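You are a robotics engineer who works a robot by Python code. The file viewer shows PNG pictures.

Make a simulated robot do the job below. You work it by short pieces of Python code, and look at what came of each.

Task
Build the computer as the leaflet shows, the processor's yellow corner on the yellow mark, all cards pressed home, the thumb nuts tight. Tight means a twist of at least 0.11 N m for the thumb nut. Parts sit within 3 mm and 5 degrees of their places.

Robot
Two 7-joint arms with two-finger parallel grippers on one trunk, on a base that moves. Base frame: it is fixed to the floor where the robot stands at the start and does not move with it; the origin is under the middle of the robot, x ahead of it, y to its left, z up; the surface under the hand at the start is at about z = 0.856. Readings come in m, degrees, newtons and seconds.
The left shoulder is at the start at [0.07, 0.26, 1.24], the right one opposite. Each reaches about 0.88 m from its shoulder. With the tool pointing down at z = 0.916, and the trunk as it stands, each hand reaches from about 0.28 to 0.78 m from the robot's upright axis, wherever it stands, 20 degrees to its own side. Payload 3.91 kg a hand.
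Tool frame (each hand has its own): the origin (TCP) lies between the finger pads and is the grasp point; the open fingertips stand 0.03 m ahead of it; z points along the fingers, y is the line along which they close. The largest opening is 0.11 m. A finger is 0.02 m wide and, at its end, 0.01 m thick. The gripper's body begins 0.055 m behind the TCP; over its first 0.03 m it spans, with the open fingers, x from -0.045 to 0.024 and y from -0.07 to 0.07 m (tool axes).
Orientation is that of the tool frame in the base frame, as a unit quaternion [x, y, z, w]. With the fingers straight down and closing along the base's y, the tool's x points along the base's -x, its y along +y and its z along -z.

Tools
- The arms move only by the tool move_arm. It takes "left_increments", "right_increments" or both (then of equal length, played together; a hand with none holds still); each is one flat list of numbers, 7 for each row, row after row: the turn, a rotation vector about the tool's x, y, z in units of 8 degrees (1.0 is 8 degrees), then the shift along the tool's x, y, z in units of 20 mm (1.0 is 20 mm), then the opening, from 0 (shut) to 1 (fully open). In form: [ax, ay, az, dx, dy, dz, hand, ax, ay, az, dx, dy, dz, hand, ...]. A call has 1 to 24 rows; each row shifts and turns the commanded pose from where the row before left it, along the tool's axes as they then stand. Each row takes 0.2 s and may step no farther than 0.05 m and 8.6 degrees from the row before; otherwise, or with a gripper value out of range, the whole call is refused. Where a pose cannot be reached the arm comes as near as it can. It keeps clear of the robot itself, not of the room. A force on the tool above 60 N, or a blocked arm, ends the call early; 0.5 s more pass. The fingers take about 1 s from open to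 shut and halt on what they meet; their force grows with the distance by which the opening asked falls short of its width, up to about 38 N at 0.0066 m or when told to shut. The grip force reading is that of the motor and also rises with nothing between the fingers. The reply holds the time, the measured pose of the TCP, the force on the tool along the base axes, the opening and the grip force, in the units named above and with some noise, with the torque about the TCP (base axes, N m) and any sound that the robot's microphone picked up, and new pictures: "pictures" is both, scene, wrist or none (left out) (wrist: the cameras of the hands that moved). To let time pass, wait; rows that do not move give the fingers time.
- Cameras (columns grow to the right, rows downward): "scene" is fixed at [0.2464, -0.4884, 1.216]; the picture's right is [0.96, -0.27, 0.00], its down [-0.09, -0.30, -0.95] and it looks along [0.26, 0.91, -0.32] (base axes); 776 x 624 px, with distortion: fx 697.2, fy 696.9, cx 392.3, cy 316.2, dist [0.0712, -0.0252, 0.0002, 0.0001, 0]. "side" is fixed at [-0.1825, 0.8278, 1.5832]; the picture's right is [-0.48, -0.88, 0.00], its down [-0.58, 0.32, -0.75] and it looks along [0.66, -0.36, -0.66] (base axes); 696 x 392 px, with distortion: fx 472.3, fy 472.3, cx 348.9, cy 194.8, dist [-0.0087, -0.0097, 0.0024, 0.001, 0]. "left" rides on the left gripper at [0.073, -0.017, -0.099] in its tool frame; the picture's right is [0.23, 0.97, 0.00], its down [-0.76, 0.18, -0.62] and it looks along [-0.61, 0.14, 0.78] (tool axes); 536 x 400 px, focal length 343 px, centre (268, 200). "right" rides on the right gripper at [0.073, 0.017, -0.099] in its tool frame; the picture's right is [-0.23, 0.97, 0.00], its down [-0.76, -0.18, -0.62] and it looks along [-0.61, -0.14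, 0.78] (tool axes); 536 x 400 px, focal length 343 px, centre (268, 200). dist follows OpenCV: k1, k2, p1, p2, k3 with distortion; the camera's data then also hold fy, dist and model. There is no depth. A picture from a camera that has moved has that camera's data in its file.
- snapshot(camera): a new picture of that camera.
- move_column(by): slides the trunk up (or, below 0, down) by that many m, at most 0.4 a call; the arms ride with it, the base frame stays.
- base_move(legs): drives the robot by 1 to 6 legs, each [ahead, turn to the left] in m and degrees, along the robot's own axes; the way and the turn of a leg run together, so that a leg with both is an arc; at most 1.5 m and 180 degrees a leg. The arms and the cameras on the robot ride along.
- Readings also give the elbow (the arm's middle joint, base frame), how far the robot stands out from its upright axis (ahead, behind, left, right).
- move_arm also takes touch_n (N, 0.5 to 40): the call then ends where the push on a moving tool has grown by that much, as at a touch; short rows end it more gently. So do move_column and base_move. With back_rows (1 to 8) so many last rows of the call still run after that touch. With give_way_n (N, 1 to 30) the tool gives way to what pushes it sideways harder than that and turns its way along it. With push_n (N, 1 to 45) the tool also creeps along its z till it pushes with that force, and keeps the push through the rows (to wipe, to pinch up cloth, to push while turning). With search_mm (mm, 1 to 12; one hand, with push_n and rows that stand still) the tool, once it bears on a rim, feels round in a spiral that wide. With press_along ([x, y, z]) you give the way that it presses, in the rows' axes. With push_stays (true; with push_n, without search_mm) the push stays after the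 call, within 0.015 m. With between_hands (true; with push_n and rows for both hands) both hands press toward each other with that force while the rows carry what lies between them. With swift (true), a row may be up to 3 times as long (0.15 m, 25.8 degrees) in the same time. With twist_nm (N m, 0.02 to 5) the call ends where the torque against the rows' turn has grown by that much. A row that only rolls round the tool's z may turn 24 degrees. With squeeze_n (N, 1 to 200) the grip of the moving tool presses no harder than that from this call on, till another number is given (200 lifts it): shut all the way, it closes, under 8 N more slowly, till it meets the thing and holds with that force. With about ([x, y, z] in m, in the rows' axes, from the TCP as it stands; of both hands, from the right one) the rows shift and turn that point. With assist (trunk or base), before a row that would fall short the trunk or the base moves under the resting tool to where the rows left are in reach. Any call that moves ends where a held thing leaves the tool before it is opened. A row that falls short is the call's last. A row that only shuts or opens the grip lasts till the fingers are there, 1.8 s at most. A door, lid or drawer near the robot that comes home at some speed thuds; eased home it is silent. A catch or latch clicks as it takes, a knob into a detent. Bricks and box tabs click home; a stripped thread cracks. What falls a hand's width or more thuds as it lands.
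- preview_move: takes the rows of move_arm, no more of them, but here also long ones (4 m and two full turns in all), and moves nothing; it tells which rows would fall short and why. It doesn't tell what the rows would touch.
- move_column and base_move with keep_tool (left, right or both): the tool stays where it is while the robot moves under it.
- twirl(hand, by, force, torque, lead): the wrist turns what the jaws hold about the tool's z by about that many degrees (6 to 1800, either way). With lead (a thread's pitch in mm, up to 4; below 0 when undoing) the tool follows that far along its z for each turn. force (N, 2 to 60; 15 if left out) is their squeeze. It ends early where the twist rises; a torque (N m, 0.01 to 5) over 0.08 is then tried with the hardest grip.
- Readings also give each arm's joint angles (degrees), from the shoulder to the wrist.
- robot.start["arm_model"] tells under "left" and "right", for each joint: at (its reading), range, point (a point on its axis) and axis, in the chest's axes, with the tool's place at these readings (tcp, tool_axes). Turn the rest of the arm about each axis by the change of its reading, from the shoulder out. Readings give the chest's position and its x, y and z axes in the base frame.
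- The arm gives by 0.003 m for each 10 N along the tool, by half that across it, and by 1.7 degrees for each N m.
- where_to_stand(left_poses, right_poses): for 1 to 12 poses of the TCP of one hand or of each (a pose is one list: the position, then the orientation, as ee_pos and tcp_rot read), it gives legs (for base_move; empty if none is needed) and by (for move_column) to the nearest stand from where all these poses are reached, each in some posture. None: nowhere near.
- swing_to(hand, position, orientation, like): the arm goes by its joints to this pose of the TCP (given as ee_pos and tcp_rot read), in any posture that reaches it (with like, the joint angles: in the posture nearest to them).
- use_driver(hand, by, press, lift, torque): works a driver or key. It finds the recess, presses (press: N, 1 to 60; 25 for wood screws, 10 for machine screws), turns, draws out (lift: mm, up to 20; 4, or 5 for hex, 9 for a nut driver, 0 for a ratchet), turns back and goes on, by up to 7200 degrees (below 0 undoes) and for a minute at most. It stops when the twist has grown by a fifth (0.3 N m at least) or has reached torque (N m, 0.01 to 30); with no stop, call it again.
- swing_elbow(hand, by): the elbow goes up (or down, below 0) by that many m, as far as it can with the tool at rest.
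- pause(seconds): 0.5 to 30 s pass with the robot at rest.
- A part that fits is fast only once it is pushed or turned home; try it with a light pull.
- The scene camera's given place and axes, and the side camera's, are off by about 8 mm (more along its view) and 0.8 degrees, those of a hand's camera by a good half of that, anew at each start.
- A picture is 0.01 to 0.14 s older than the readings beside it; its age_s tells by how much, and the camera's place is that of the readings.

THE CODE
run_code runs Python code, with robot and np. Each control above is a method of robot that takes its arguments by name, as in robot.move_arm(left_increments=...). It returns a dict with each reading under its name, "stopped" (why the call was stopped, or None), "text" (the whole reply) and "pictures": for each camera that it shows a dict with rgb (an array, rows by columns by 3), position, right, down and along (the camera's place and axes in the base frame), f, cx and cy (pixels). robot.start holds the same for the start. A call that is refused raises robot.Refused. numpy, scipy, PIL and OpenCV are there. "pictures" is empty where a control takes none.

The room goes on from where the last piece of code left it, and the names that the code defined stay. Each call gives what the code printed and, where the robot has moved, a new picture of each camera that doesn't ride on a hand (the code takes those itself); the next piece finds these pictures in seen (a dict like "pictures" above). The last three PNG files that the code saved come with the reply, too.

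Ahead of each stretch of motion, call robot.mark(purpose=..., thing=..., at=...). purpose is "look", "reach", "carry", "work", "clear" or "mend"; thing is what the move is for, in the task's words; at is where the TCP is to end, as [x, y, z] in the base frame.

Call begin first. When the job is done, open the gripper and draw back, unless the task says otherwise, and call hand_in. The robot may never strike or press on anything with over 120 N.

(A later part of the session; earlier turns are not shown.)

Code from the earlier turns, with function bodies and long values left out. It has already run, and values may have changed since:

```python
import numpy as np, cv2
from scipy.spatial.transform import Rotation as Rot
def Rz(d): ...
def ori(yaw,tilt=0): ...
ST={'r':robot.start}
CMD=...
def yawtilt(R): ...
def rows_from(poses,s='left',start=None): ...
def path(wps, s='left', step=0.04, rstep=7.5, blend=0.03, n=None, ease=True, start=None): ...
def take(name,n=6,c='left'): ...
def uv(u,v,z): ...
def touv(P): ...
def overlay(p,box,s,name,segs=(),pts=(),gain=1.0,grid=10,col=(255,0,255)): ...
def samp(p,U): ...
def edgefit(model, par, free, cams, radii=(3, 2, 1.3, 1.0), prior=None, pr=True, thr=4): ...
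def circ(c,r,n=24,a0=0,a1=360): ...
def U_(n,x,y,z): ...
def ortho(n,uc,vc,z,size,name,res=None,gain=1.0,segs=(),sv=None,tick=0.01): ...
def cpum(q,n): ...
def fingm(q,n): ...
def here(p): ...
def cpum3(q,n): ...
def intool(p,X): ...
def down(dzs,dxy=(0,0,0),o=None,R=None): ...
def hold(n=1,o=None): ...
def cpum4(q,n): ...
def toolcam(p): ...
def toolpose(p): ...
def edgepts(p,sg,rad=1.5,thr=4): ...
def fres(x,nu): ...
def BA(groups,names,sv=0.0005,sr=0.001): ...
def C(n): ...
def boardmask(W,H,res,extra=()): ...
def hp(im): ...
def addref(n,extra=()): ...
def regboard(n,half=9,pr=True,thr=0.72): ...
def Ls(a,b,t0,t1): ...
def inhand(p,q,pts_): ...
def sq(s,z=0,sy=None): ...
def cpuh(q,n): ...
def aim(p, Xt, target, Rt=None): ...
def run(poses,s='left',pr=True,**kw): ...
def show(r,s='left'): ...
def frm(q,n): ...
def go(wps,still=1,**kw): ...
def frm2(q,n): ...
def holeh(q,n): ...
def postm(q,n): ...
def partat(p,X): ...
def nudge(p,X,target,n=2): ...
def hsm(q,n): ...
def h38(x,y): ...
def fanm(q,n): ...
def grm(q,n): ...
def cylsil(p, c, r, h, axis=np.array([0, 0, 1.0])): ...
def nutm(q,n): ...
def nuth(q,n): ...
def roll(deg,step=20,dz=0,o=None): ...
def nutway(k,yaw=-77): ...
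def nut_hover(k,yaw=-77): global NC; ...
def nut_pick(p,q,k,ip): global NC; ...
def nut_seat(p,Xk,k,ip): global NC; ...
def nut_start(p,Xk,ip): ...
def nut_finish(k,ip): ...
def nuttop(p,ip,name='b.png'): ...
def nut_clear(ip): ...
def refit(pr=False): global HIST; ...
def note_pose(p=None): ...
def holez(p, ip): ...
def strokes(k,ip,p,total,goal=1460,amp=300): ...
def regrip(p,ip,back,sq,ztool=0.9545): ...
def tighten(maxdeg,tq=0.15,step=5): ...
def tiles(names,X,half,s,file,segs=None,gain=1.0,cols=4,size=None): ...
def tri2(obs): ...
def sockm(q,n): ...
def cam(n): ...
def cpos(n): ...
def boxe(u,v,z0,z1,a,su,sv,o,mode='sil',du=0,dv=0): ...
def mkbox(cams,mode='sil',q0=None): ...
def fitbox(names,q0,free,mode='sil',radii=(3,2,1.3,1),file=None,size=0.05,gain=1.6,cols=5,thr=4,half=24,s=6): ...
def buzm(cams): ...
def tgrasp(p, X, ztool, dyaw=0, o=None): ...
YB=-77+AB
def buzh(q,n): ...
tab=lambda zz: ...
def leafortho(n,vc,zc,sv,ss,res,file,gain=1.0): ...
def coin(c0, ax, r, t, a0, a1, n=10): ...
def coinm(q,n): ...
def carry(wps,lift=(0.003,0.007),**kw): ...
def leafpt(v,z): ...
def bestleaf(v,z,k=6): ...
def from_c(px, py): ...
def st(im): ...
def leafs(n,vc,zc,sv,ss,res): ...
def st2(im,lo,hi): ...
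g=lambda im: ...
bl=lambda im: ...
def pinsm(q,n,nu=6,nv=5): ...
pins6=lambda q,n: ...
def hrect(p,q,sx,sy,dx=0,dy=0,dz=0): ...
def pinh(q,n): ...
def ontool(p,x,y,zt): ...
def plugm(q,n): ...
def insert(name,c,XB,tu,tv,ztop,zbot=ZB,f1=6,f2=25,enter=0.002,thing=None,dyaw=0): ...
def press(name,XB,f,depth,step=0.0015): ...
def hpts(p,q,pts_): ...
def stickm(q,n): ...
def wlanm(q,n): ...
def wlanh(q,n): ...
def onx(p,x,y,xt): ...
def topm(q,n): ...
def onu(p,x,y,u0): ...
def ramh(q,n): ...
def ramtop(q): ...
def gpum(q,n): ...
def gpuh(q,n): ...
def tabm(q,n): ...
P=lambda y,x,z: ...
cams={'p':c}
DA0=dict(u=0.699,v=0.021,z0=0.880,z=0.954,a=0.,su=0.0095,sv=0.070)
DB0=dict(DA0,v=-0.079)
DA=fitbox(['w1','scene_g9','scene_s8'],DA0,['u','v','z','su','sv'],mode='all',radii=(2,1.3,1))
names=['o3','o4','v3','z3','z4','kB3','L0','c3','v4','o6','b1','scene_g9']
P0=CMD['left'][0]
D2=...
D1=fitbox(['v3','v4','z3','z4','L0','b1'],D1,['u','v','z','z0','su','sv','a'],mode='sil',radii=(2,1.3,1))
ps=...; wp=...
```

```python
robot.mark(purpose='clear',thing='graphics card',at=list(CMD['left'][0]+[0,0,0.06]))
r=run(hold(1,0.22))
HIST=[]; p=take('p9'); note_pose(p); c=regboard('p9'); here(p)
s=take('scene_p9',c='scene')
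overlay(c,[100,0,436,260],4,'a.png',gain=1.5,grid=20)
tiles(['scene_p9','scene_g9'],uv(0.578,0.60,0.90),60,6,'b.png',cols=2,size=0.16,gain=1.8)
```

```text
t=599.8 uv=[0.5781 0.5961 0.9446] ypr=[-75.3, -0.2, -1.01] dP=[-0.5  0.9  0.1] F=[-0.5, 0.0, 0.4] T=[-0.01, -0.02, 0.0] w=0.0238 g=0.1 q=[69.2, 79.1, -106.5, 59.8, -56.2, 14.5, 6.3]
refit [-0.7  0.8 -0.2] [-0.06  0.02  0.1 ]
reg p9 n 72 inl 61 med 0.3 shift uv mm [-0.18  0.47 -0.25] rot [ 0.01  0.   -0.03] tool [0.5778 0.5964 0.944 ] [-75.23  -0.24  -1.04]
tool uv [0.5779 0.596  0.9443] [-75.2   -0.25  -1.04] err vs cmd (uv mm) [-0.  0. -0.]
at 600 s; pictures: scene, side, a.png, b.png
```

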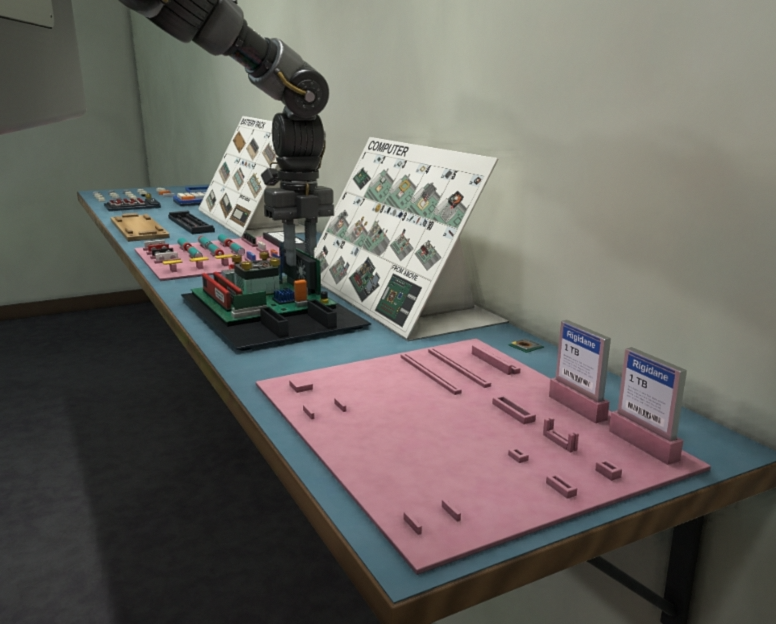

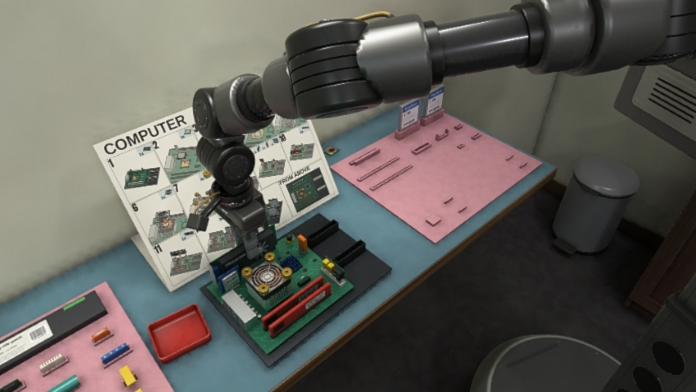

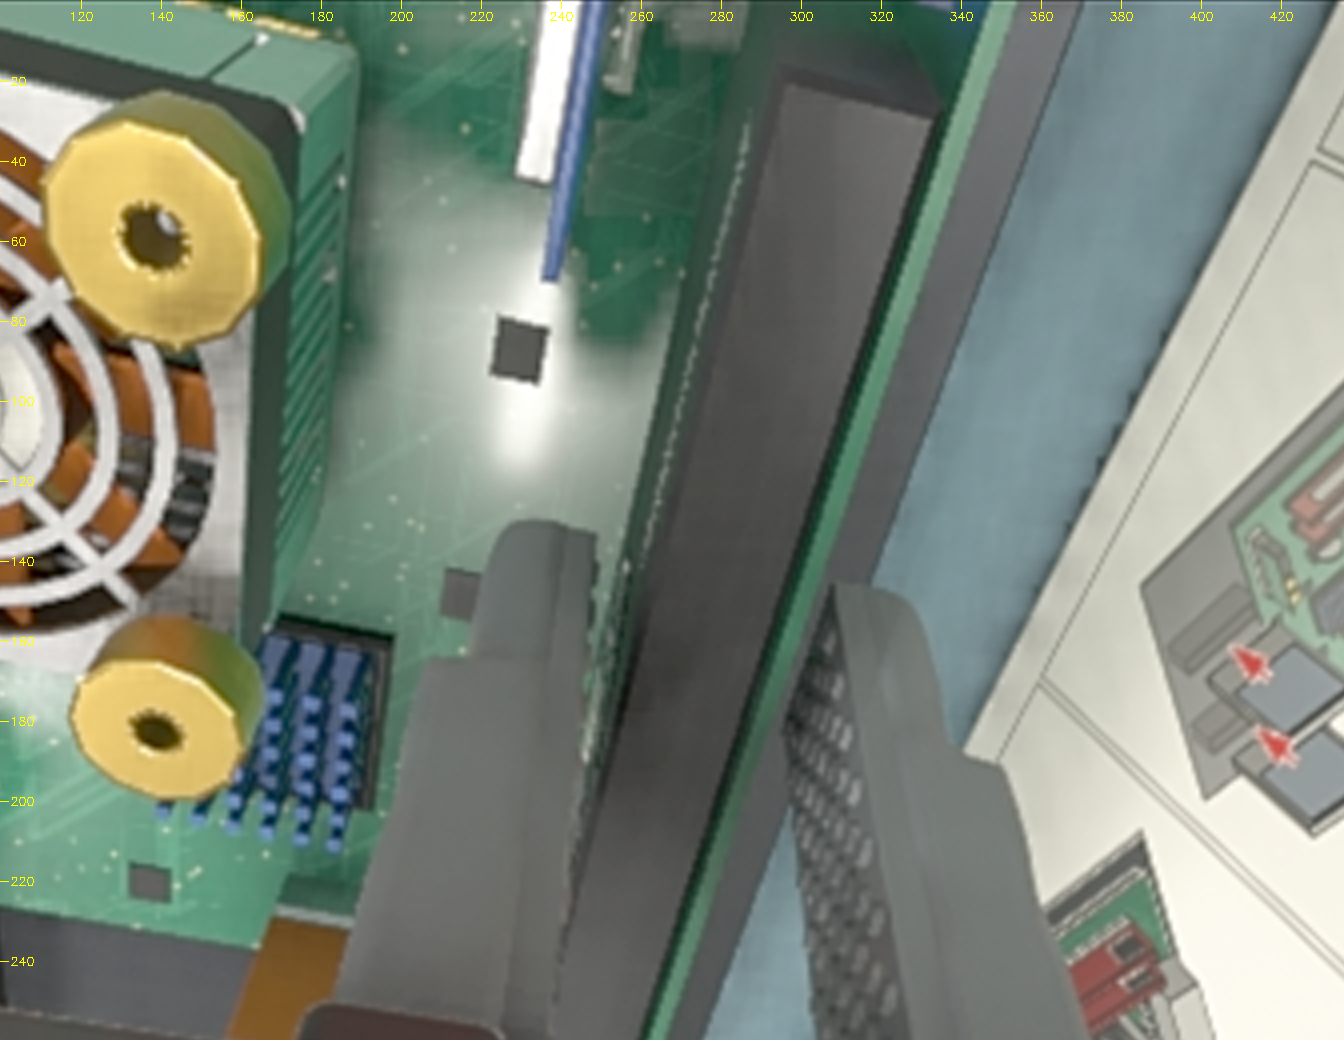

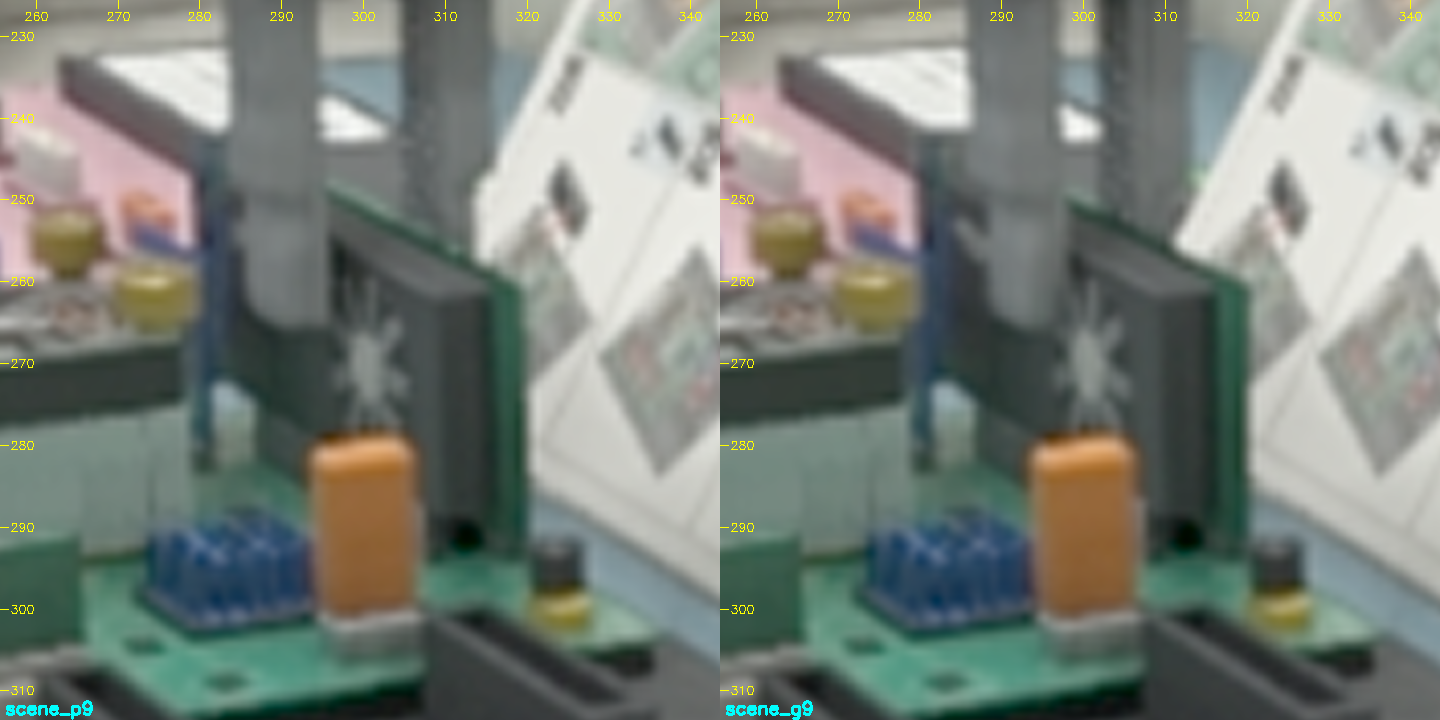

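```python
P0,R0=CMD['left']
robot.mark(purpose='reach',thing='drive',at=list(uv(0.6985,0.022,0.949)))
ps=down([-0.008,-0.018])
wp=[(P0+[0,0,0.065],R0,0.22),(uv(0.60,0.30,1.025),ori(-77),0.22),(uv(0.6985,0.022,1.04),None,0.22),(uv(0.6985,0.022,0.995),None,0.22)]
ps+=path(wp,step=0.045,blend=0.06,start=ps[-1][:2]); ps+=[ps[-1]]*2
print(len(ps), robot.preview_move(left_increments=rows_from(ps,'left'))['text'])
r=run(ps)
p=take('d1'); here(p); note_pose(p); c=C('d1')
overlay(c,[130,60,430,330],4,'a.png',segs=mkbox({'d1':c},'all',DA)(DA,'d1'),gain=1.3,grid=20)
```

```text
21 every row is in reach
t=605.0 uv=[0.6975 0.0229 0.9934] ypr=[-77.09, 0.03, 0.41] dP=[-1.   0.9 -1.6] F=[0.4, 0.2, -0.1] T=[-0.01, 0.0, 0.0] w=0.0238 g=0.1 q=[88.0, 20.3, -114.2, 65.0, -66.3, 8.1, 65.8]
tool uv [0.6981 0.0236 0.9935] [-7.705e+01  4.000e-02  4.500e-01] err vs cmd (uv mm) [-0.4  1.6 -1.5]
refit [-0.3  0.8 -1. ] [ 0.15 -0.17 -0.  ]
at 605 s; pictures: scene, side, a.png
```

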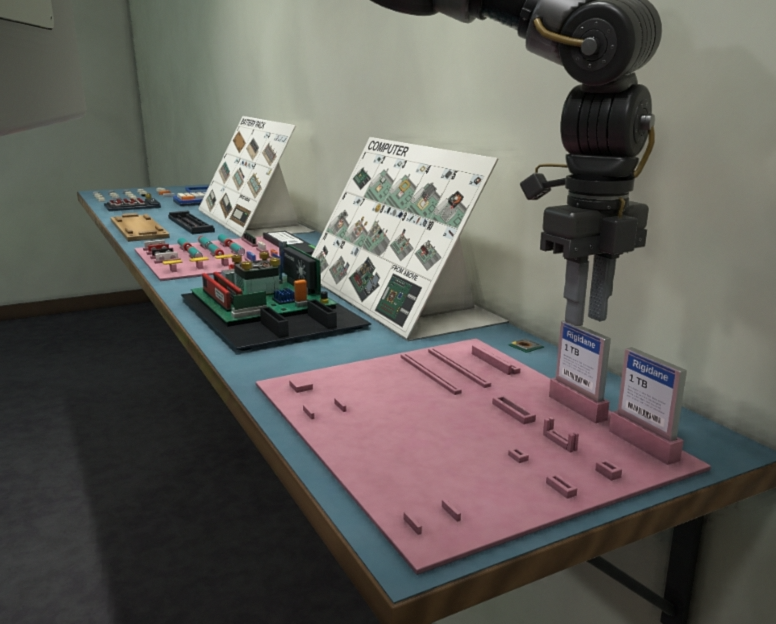

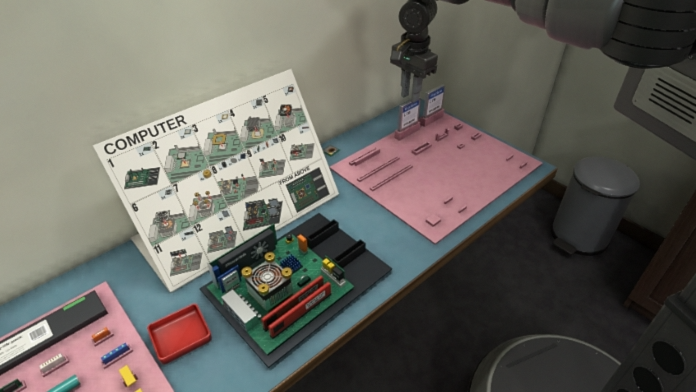

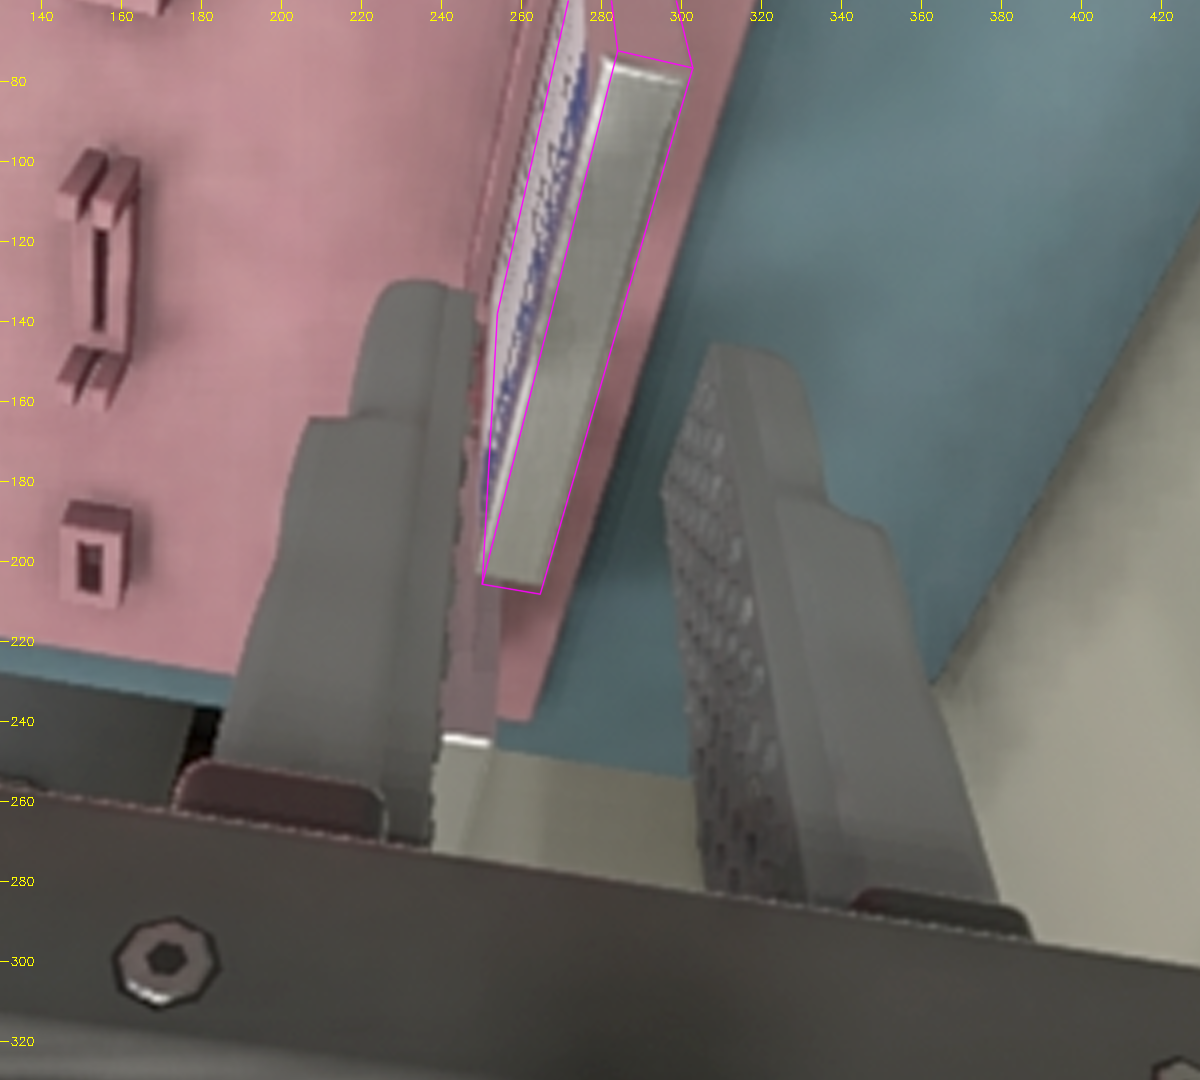

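```python
c=C('d1')
qa=fitbox(['d1'],dict(DA,su=0.009,sv=0.070,u=0.698),['u','v','su','sv','a'],mode='top',radii=(2,1.3,1))
overlay(c,[220,0,340,220],5,'a.png',segs=mkbox({'d1':c},'all',qa)(qa,'d1'),gain=1.3,grid=20)
print(intool(c,uv(qa['u'],qa['v'],qa['z'])))
```

```text
{'u': 0.698, 'v': 0.0222, 'su': 0.009, 'sv': 0.0684, 'a': 0.11} n 145 med 0.12
[-1.45 -0.45 39.74]
at 605 s; pictures: a.png
```

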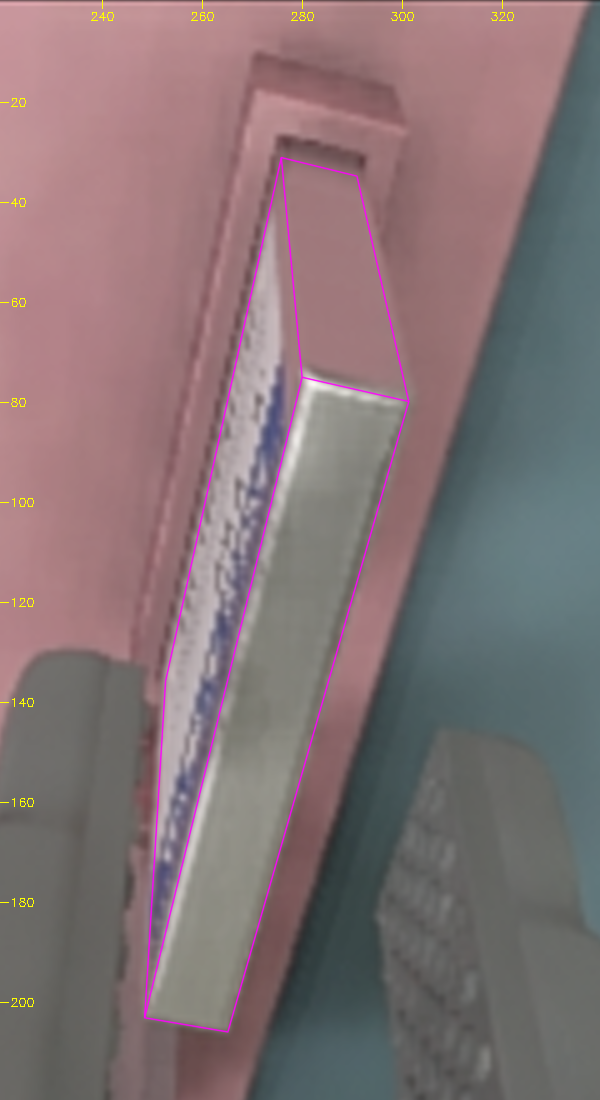

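```python
print(yawtilt(CMD['left'][1]))
ps=tgrasp(c,uv(qa['u'],qa['v']+0.0003,qa['z']),0.0)
Rl=CMD['left'][1]@(c['tool'][1].T@ori(-77+0.1))
print(yawtilt(Rl))
ps=[(a,Rl,o) for a,b,o in ps]
r=run(ps+[ps[-1]])
r=run(hold(1,0.0))
p=take('d2'); here(p); c=C('d2')
overlay(c,[180,0,400,290],4,'a.png',segs=mkbox({'d2':c},'all',qa)(qa,'d2'),gain=1.3,grid=20)
```

```text
[-77.     0.11   0.2 ]
move uv mm [ -0.1  -1.1 -39.7]
[-7.685e+01  7.000e-02 -2.400e-01]
t=606.3 uv=[0.6987 0.0245 0.9539] ypr=[-77.18, -0.12, -0.34] dP=[ 0.6  2.8 -0.3] F=[-0.1, 0.4, 0.9] T=[0.01, -0.04, 0.01] w=0.0238 g=0.0 q=[83.5, 18.3, -115.2, 58.8, -63.2, 8.6, 62.8]
t=607.1 uv=[0.6986 0.0245 0.9542] ypr=[-76.67, -0.3, -0.2] dP=[ 0.5  2.8 -0. ] F=[-0.3, 0.1, 0.2] T=[0.0, 0.03, -0.04] w=0.009 g=37.6 q=[83.5, 18.3, -115.1, 58.7, -63.4, 8.6, 63.1]
tool uv [0.6991 0.0238 0.9545] [-76.63  -0.23  -0.25] err vs cmd (uv mm) [1.1 2.2 0.3]
at 607 s; pictures: scene, side, a.png
```

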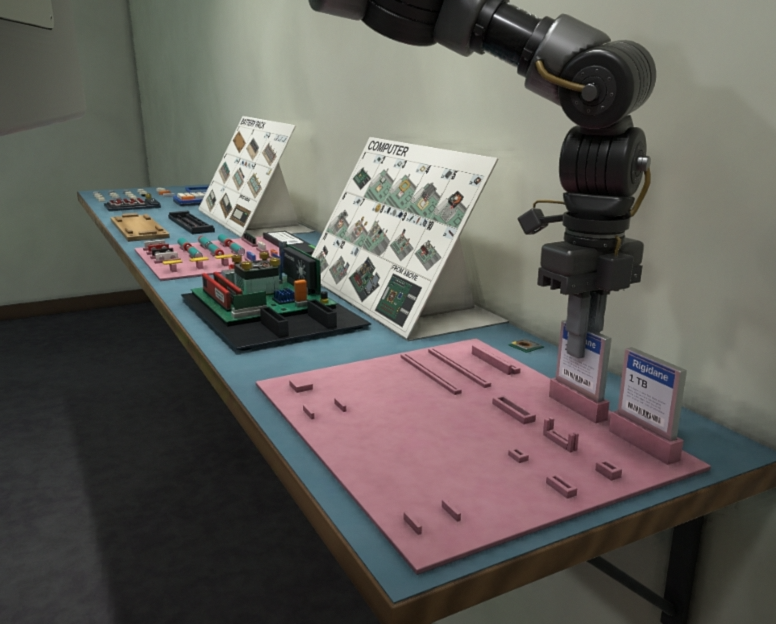

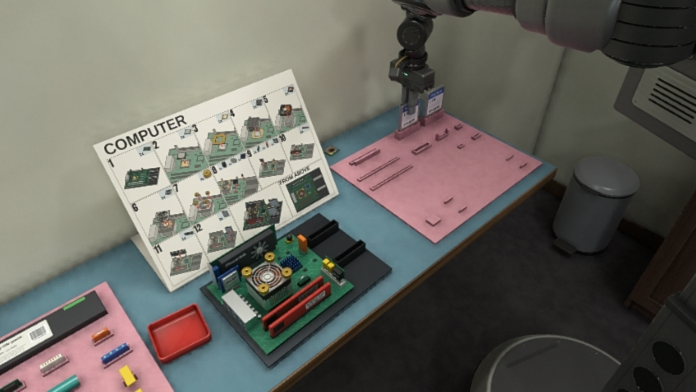

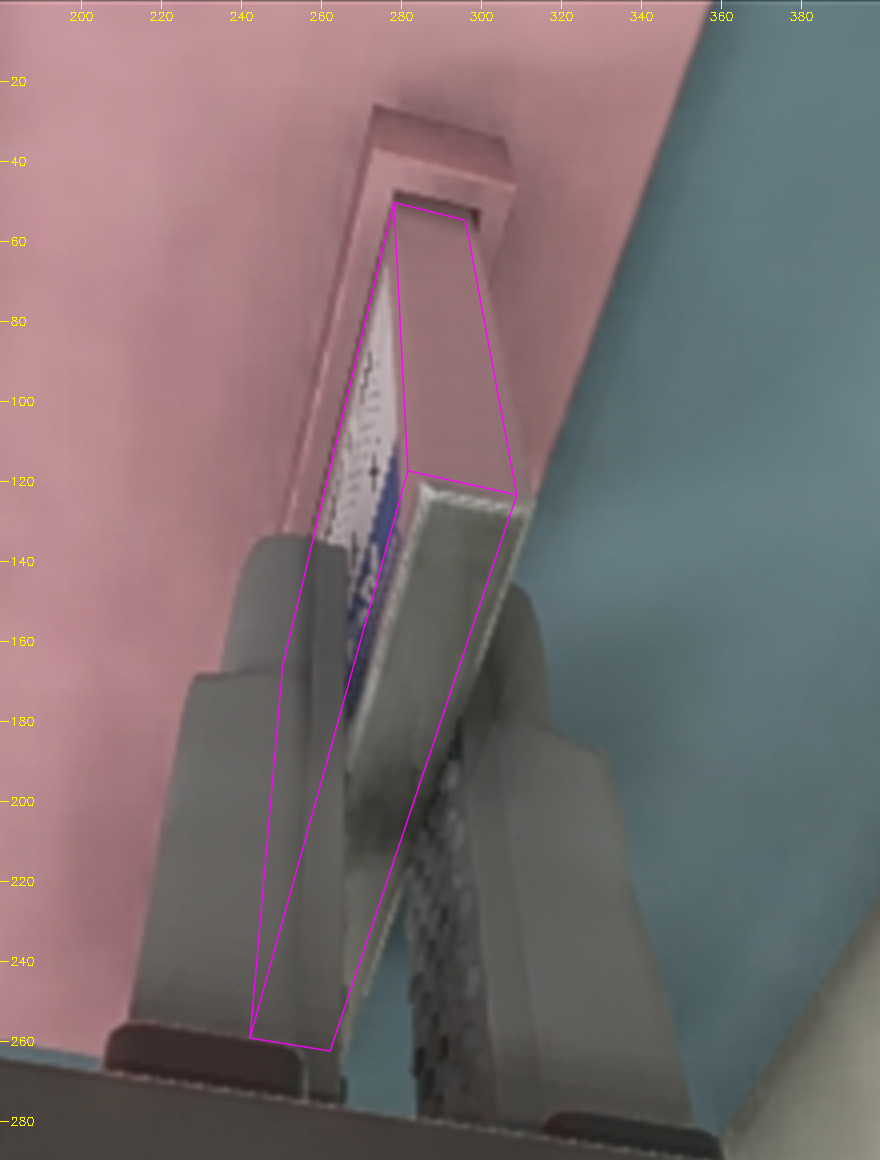

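```python
P0,R0=CMD['left']
robot.mark(purpose='carry',thing='drive',at=list(uv(0.549,0.441,0.9565)))
r=carry([(P0+[0,0,0.072],None,None),(uv(0.59,0.25,1.028),ori(YB),None),(uv(0.549,0.441,1.028),None,None),(uv(0.549,0.441,0.991),None,None)])
p=take('d3'); here(p); note_pose(p); c=regboard('d3')
s=take('scene_d3',c='scene')
overlay(c,[180,0,400,290],4,'a.png',segs=mkbox({'d3':c},'all',D2)(D2,'d3'),gain=1.6,grid=20)
tiles(['scene_d3'],uv(0.549,0.44,0.92),60,8,'b.png',cols=1,size=0.16,gain=1.8)
```

```text
t=611.2 uv=[0.5479 0.4441 0.9873] ypr=[-75.05, -0.36, 0.28] dP=[-1.1  3.1 -3.7] F=[0.1, -0.1, -0.5] T=[0.01, 0.02, 0.02] w=0.0089 g=37.8 q=[87.7, 84.1, -114.7, 99.8, -63.0, -4.6, 35.5]
tool uv [0.5483 0.4451 0.9879] [-75.04  -0.3    0.3 ] err vs cmd (uv mm) [-0.7  4.1 -3.1]
refit [-0.3  1.4 -1.3] [-0.05 -0.15  0.01]
regboard: too few 0
at 611 s; pictures: scene, side, a.png, b.png
```

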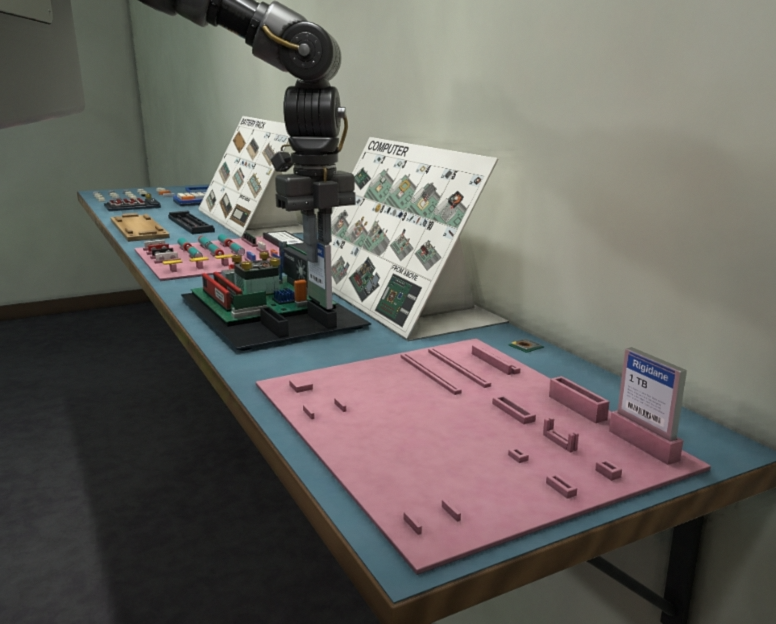

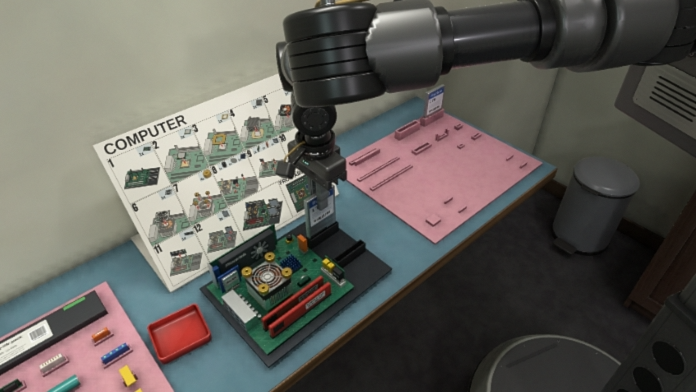

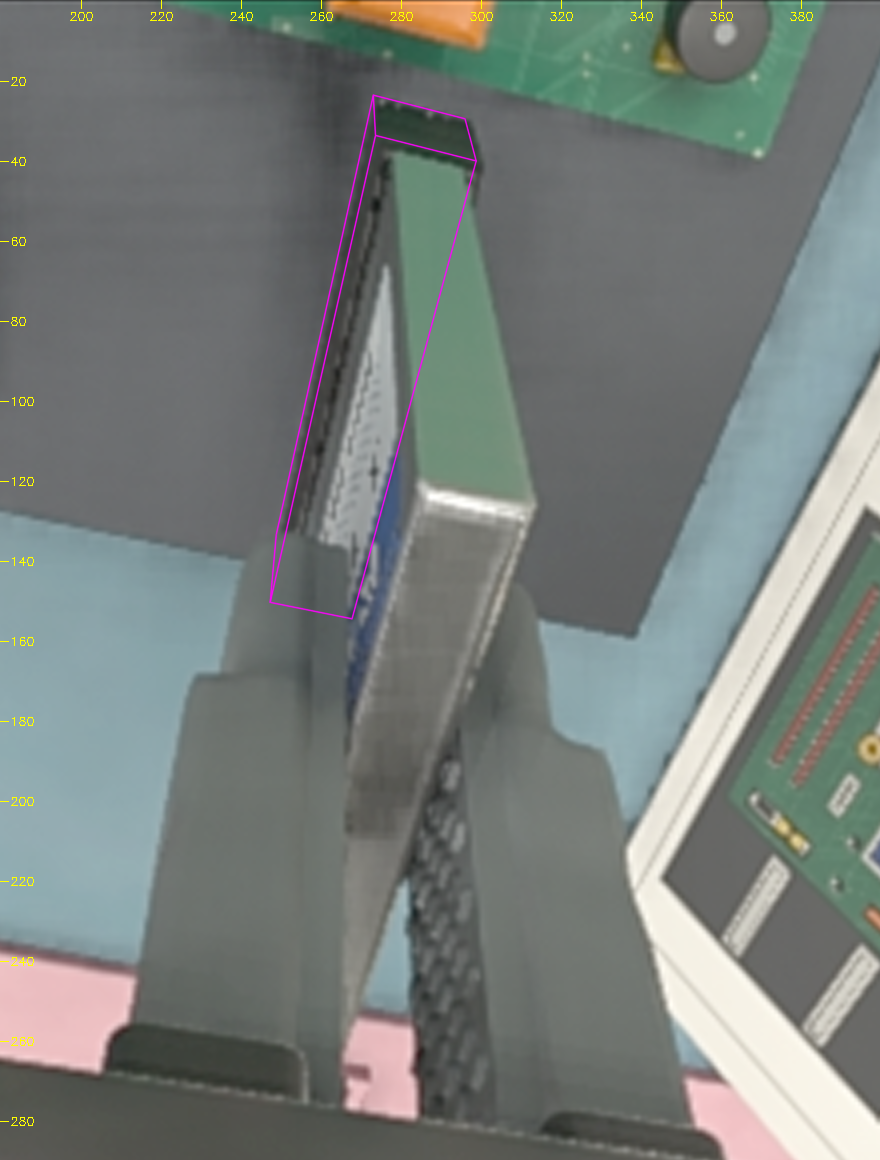

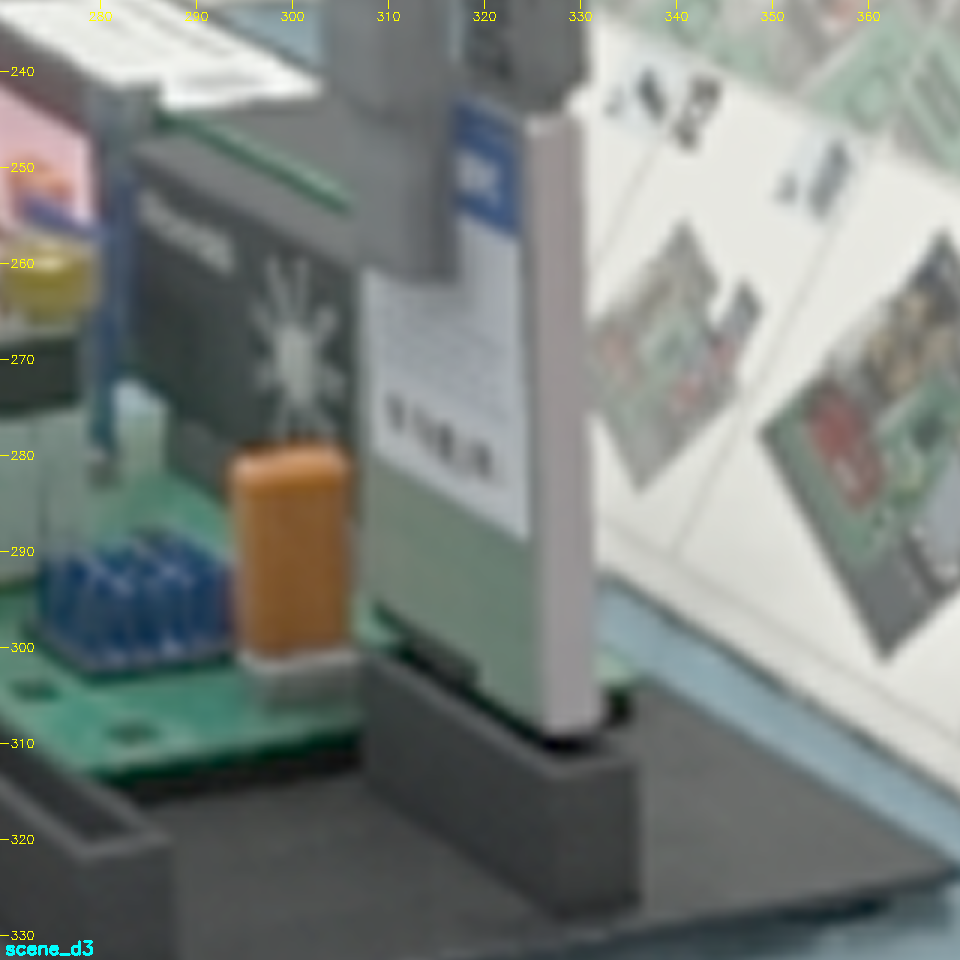

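```python
def drvm(q,n):
    p=cams[n]; w=q['w']/2; t=q['t']/2; L=q['L']
    if n.startswith('scene'):
        S=[[(-w,-t,0.002),(-w,-t,L-.002)],[(-w,t,0.002),(-w,t,L-.002)],[(-w,-t,L),(-w,t,L)],[(-w,-t,0),(-w,t,0)],[(-w,-t,L),(0,-t,L)],[(w,-t,0.04),(w,-t,L-.01)]]
        pp=dict(p,tool=cams[q['_h']]['tool'])
        return [hpts(pp,q,s) for s in S]
    S=[[(w,-t,0.01),(w,-t,L-.002)],[(w,t,0.003),(w,t,L-.004)],[(w,-t+.001,L),(w,t-.001,L)],[(w,-t+.001,0),(w,t-.001,0)],[(w-.002,t,0),(0.022,t,0)],[(-0.008,t,0),(-w+0.004,t,0)]]
    return [hpts(p,q,s) for s in S]
cams={'d3':C('d3'),'scene_d3':C('scene_d3')}
print(ontool(cams['d3'],277.5,37.5,0.097),ontool(cams['d3'],295.5,41.5,0.097),ontool(cams['d3'],285,120,0.0005),ontool(cams['d3'],313,125.5,0.0005))
qd=dict(x=-0.0015,y=0,z=0.0005,a=0,ax=0,ay=0,w=0.069,t=0.0095,L=0.097,_h='d3')
qd=edgefit(drvm,qd,['x','y','a','ax','ay','t'],{'d3':cams['d3']},radii=(3,2,1.3,1),prior={'a':0.5})
overlay(cams['d3'],[240,10,340,160],8,'a.png',segs=drvm(qd,'d3'),gain=1.6,grid=10)
tiles(['scene_d3'],uv(0.549,0.44,0.92),60,8,'b.png',cols=1,size=0.16,gain=1.8,segs=lambda n:drvm(qd,n)+mkbox({n:C(n)},'all',D2)(D2,n))
overlay(cams['d3'],[255,15,315,75],16,'c.png',gain=2.2,grid=5)
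```

```text
[33.3  -5.05 97.  ] [33.52  4.85 97.  ] [32.01 -4.19  0.5 ] [32.18  5.02  0.5 ]
{'x': -0.0019, 'y': -0.0, 'a': 0.46, 'ax': 0.29, 'ay': 0.49, 't': 0.0096} n 112 med 0.13
at 611 s; pictures: a.png, b.png, c.png
```

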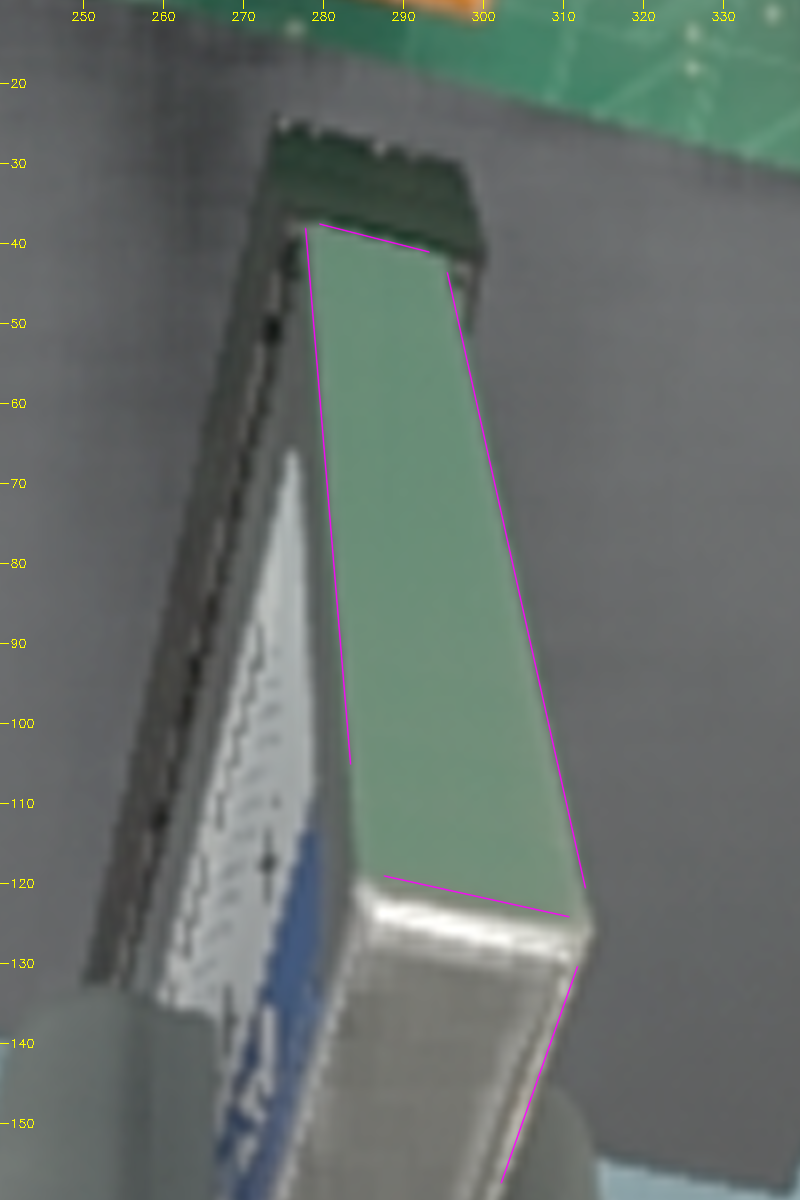

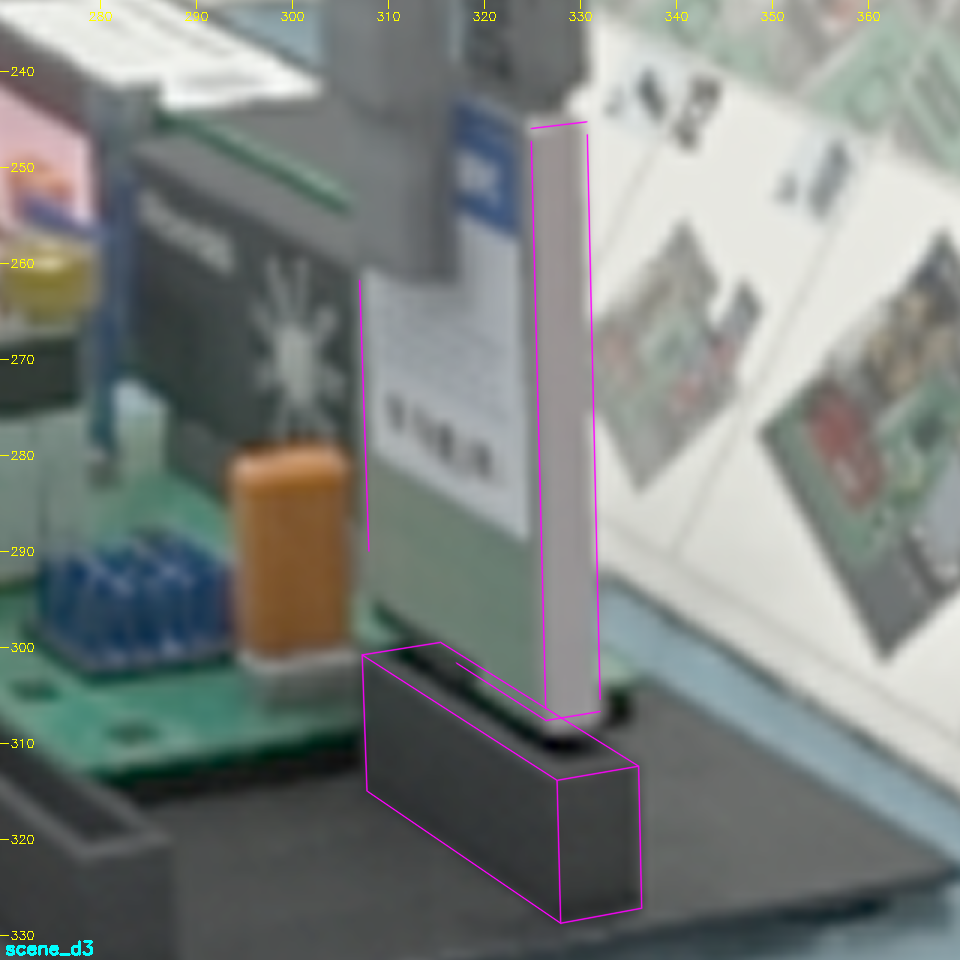

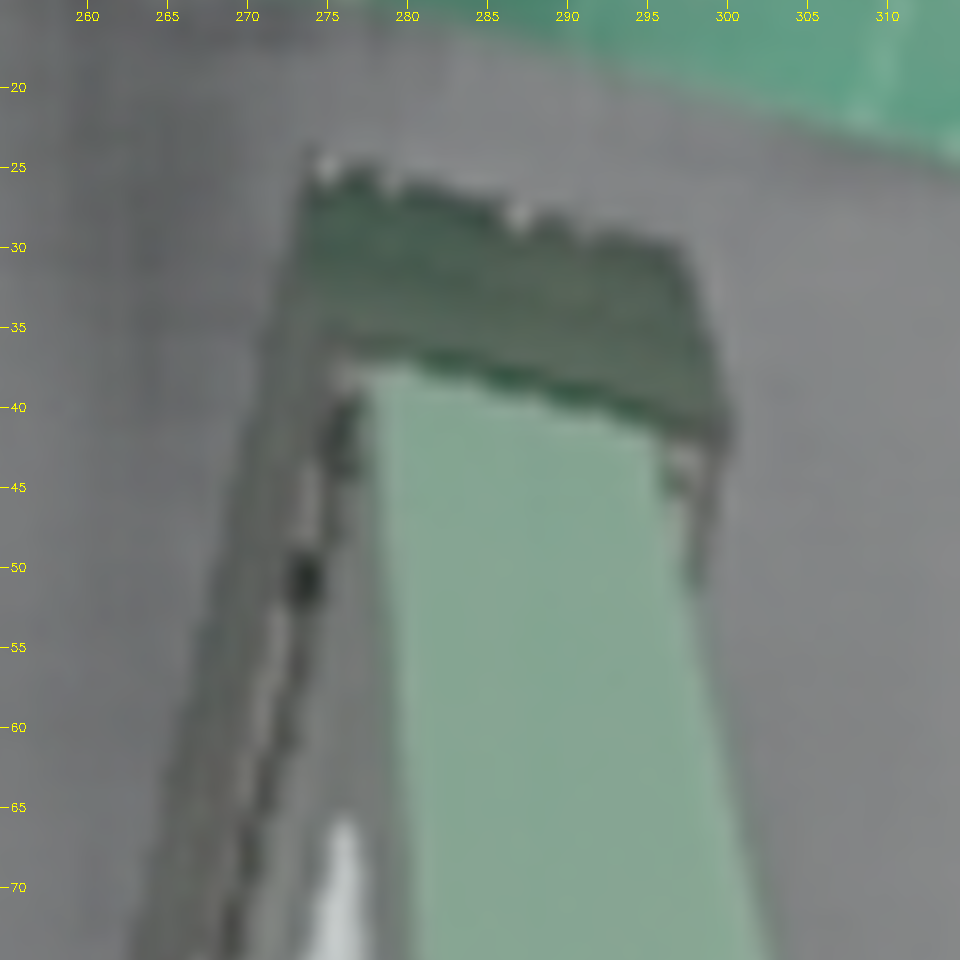

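```python
def baym(q,n):
    def W(a,b,z): 
        x=Rz(q['a'])@np.array([a,b,0]); return uv(q['u']+x[0],q['v']+x[1],z)
    h=q['su']/2; l=q['sv']/2
    return [[W(-h,l,q['z0']),W(h,l,q['z0'])],[W(h,l,q['z0']),W(h,l,q['z'])],[W(-h,l,q['z0']),W(-h,-l+0.015,q['z0'])],[W(h,l,q['z']),W(h,l-0.005,q['z'])]]
cams={'d3':C('d3'),'scene_d3':C('scene_d3')}
qb=edgefit(baym,D2,['u','v','a'],{'d3':cams['d3']},radii=(2,1.3,1))
qd=dict(qd,w=0.070,L=0.100,x=-0.0025,z=0.0)
qd=edgefit(drvm,qd,['x','y','a','ax','ay','t'],{'d3':cams['d3']},radii=(2,1.3,1),prior={'a':0.3})
qd2=edgefit(drvm,qd,['x','y','z','L','a','ax','ay','t'],cams,radii=(2,1.3,1),prior={'a':0.3})
c=cams['d3']
for q in (qd,qd2):
    print([touv(x).round(4) for x in hpts(c,q,[(0.035,0,q['L']),(0,0,q['L']),(-0.035,0,q['L']),(0,0,0)])])
overlay(cams['d3'],[240,10,340,160],8,'a.png',segs=drvm(qd,'d3')+baym(qb,'d3'),gain=1.6,grid=10)
tiles(['scene_d3'],uv(0.549,0.44,0.92),60,8,'b.png',cols=1,size=0.16,gain=1.8,segs=lambda n:drvm(qd,n))
```

```text
{'u': 0.5496, 'v': 0.4394, 'a': 1.8} n 61 med 0.12
{'x': -0.0029, 'y': -0.0001, 'a': 0.69, 'ax': 0.07, 'ay': 0.47, 't': 0.0097} n 118 med 0.13
{'x': -0.0023, 'y': -0.0004, 'z': -0.0013, 'L': 0.1004, 'a': 0.82, 'ax': 0.06, 'ay': 0.3, 't': 0.0096} n 196 med 0.23
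[array([0.5479, 0.4776, 0.888 ]), array([0.5487, 0.4426, 0.8879]), array([0.5495, 0.4076, 0.8878]), array([0.5483, 0.4423, 0.9879])]
[array([0.5477, 0.4778, 0.8889]), array([0.5484, 0.4428, 0.8889]), array([0.5491, 0.4078, 0.8889]), array([0.548 , 0.4428, 0.9892])]
at 611 s; pictures: a.png, b.png
```

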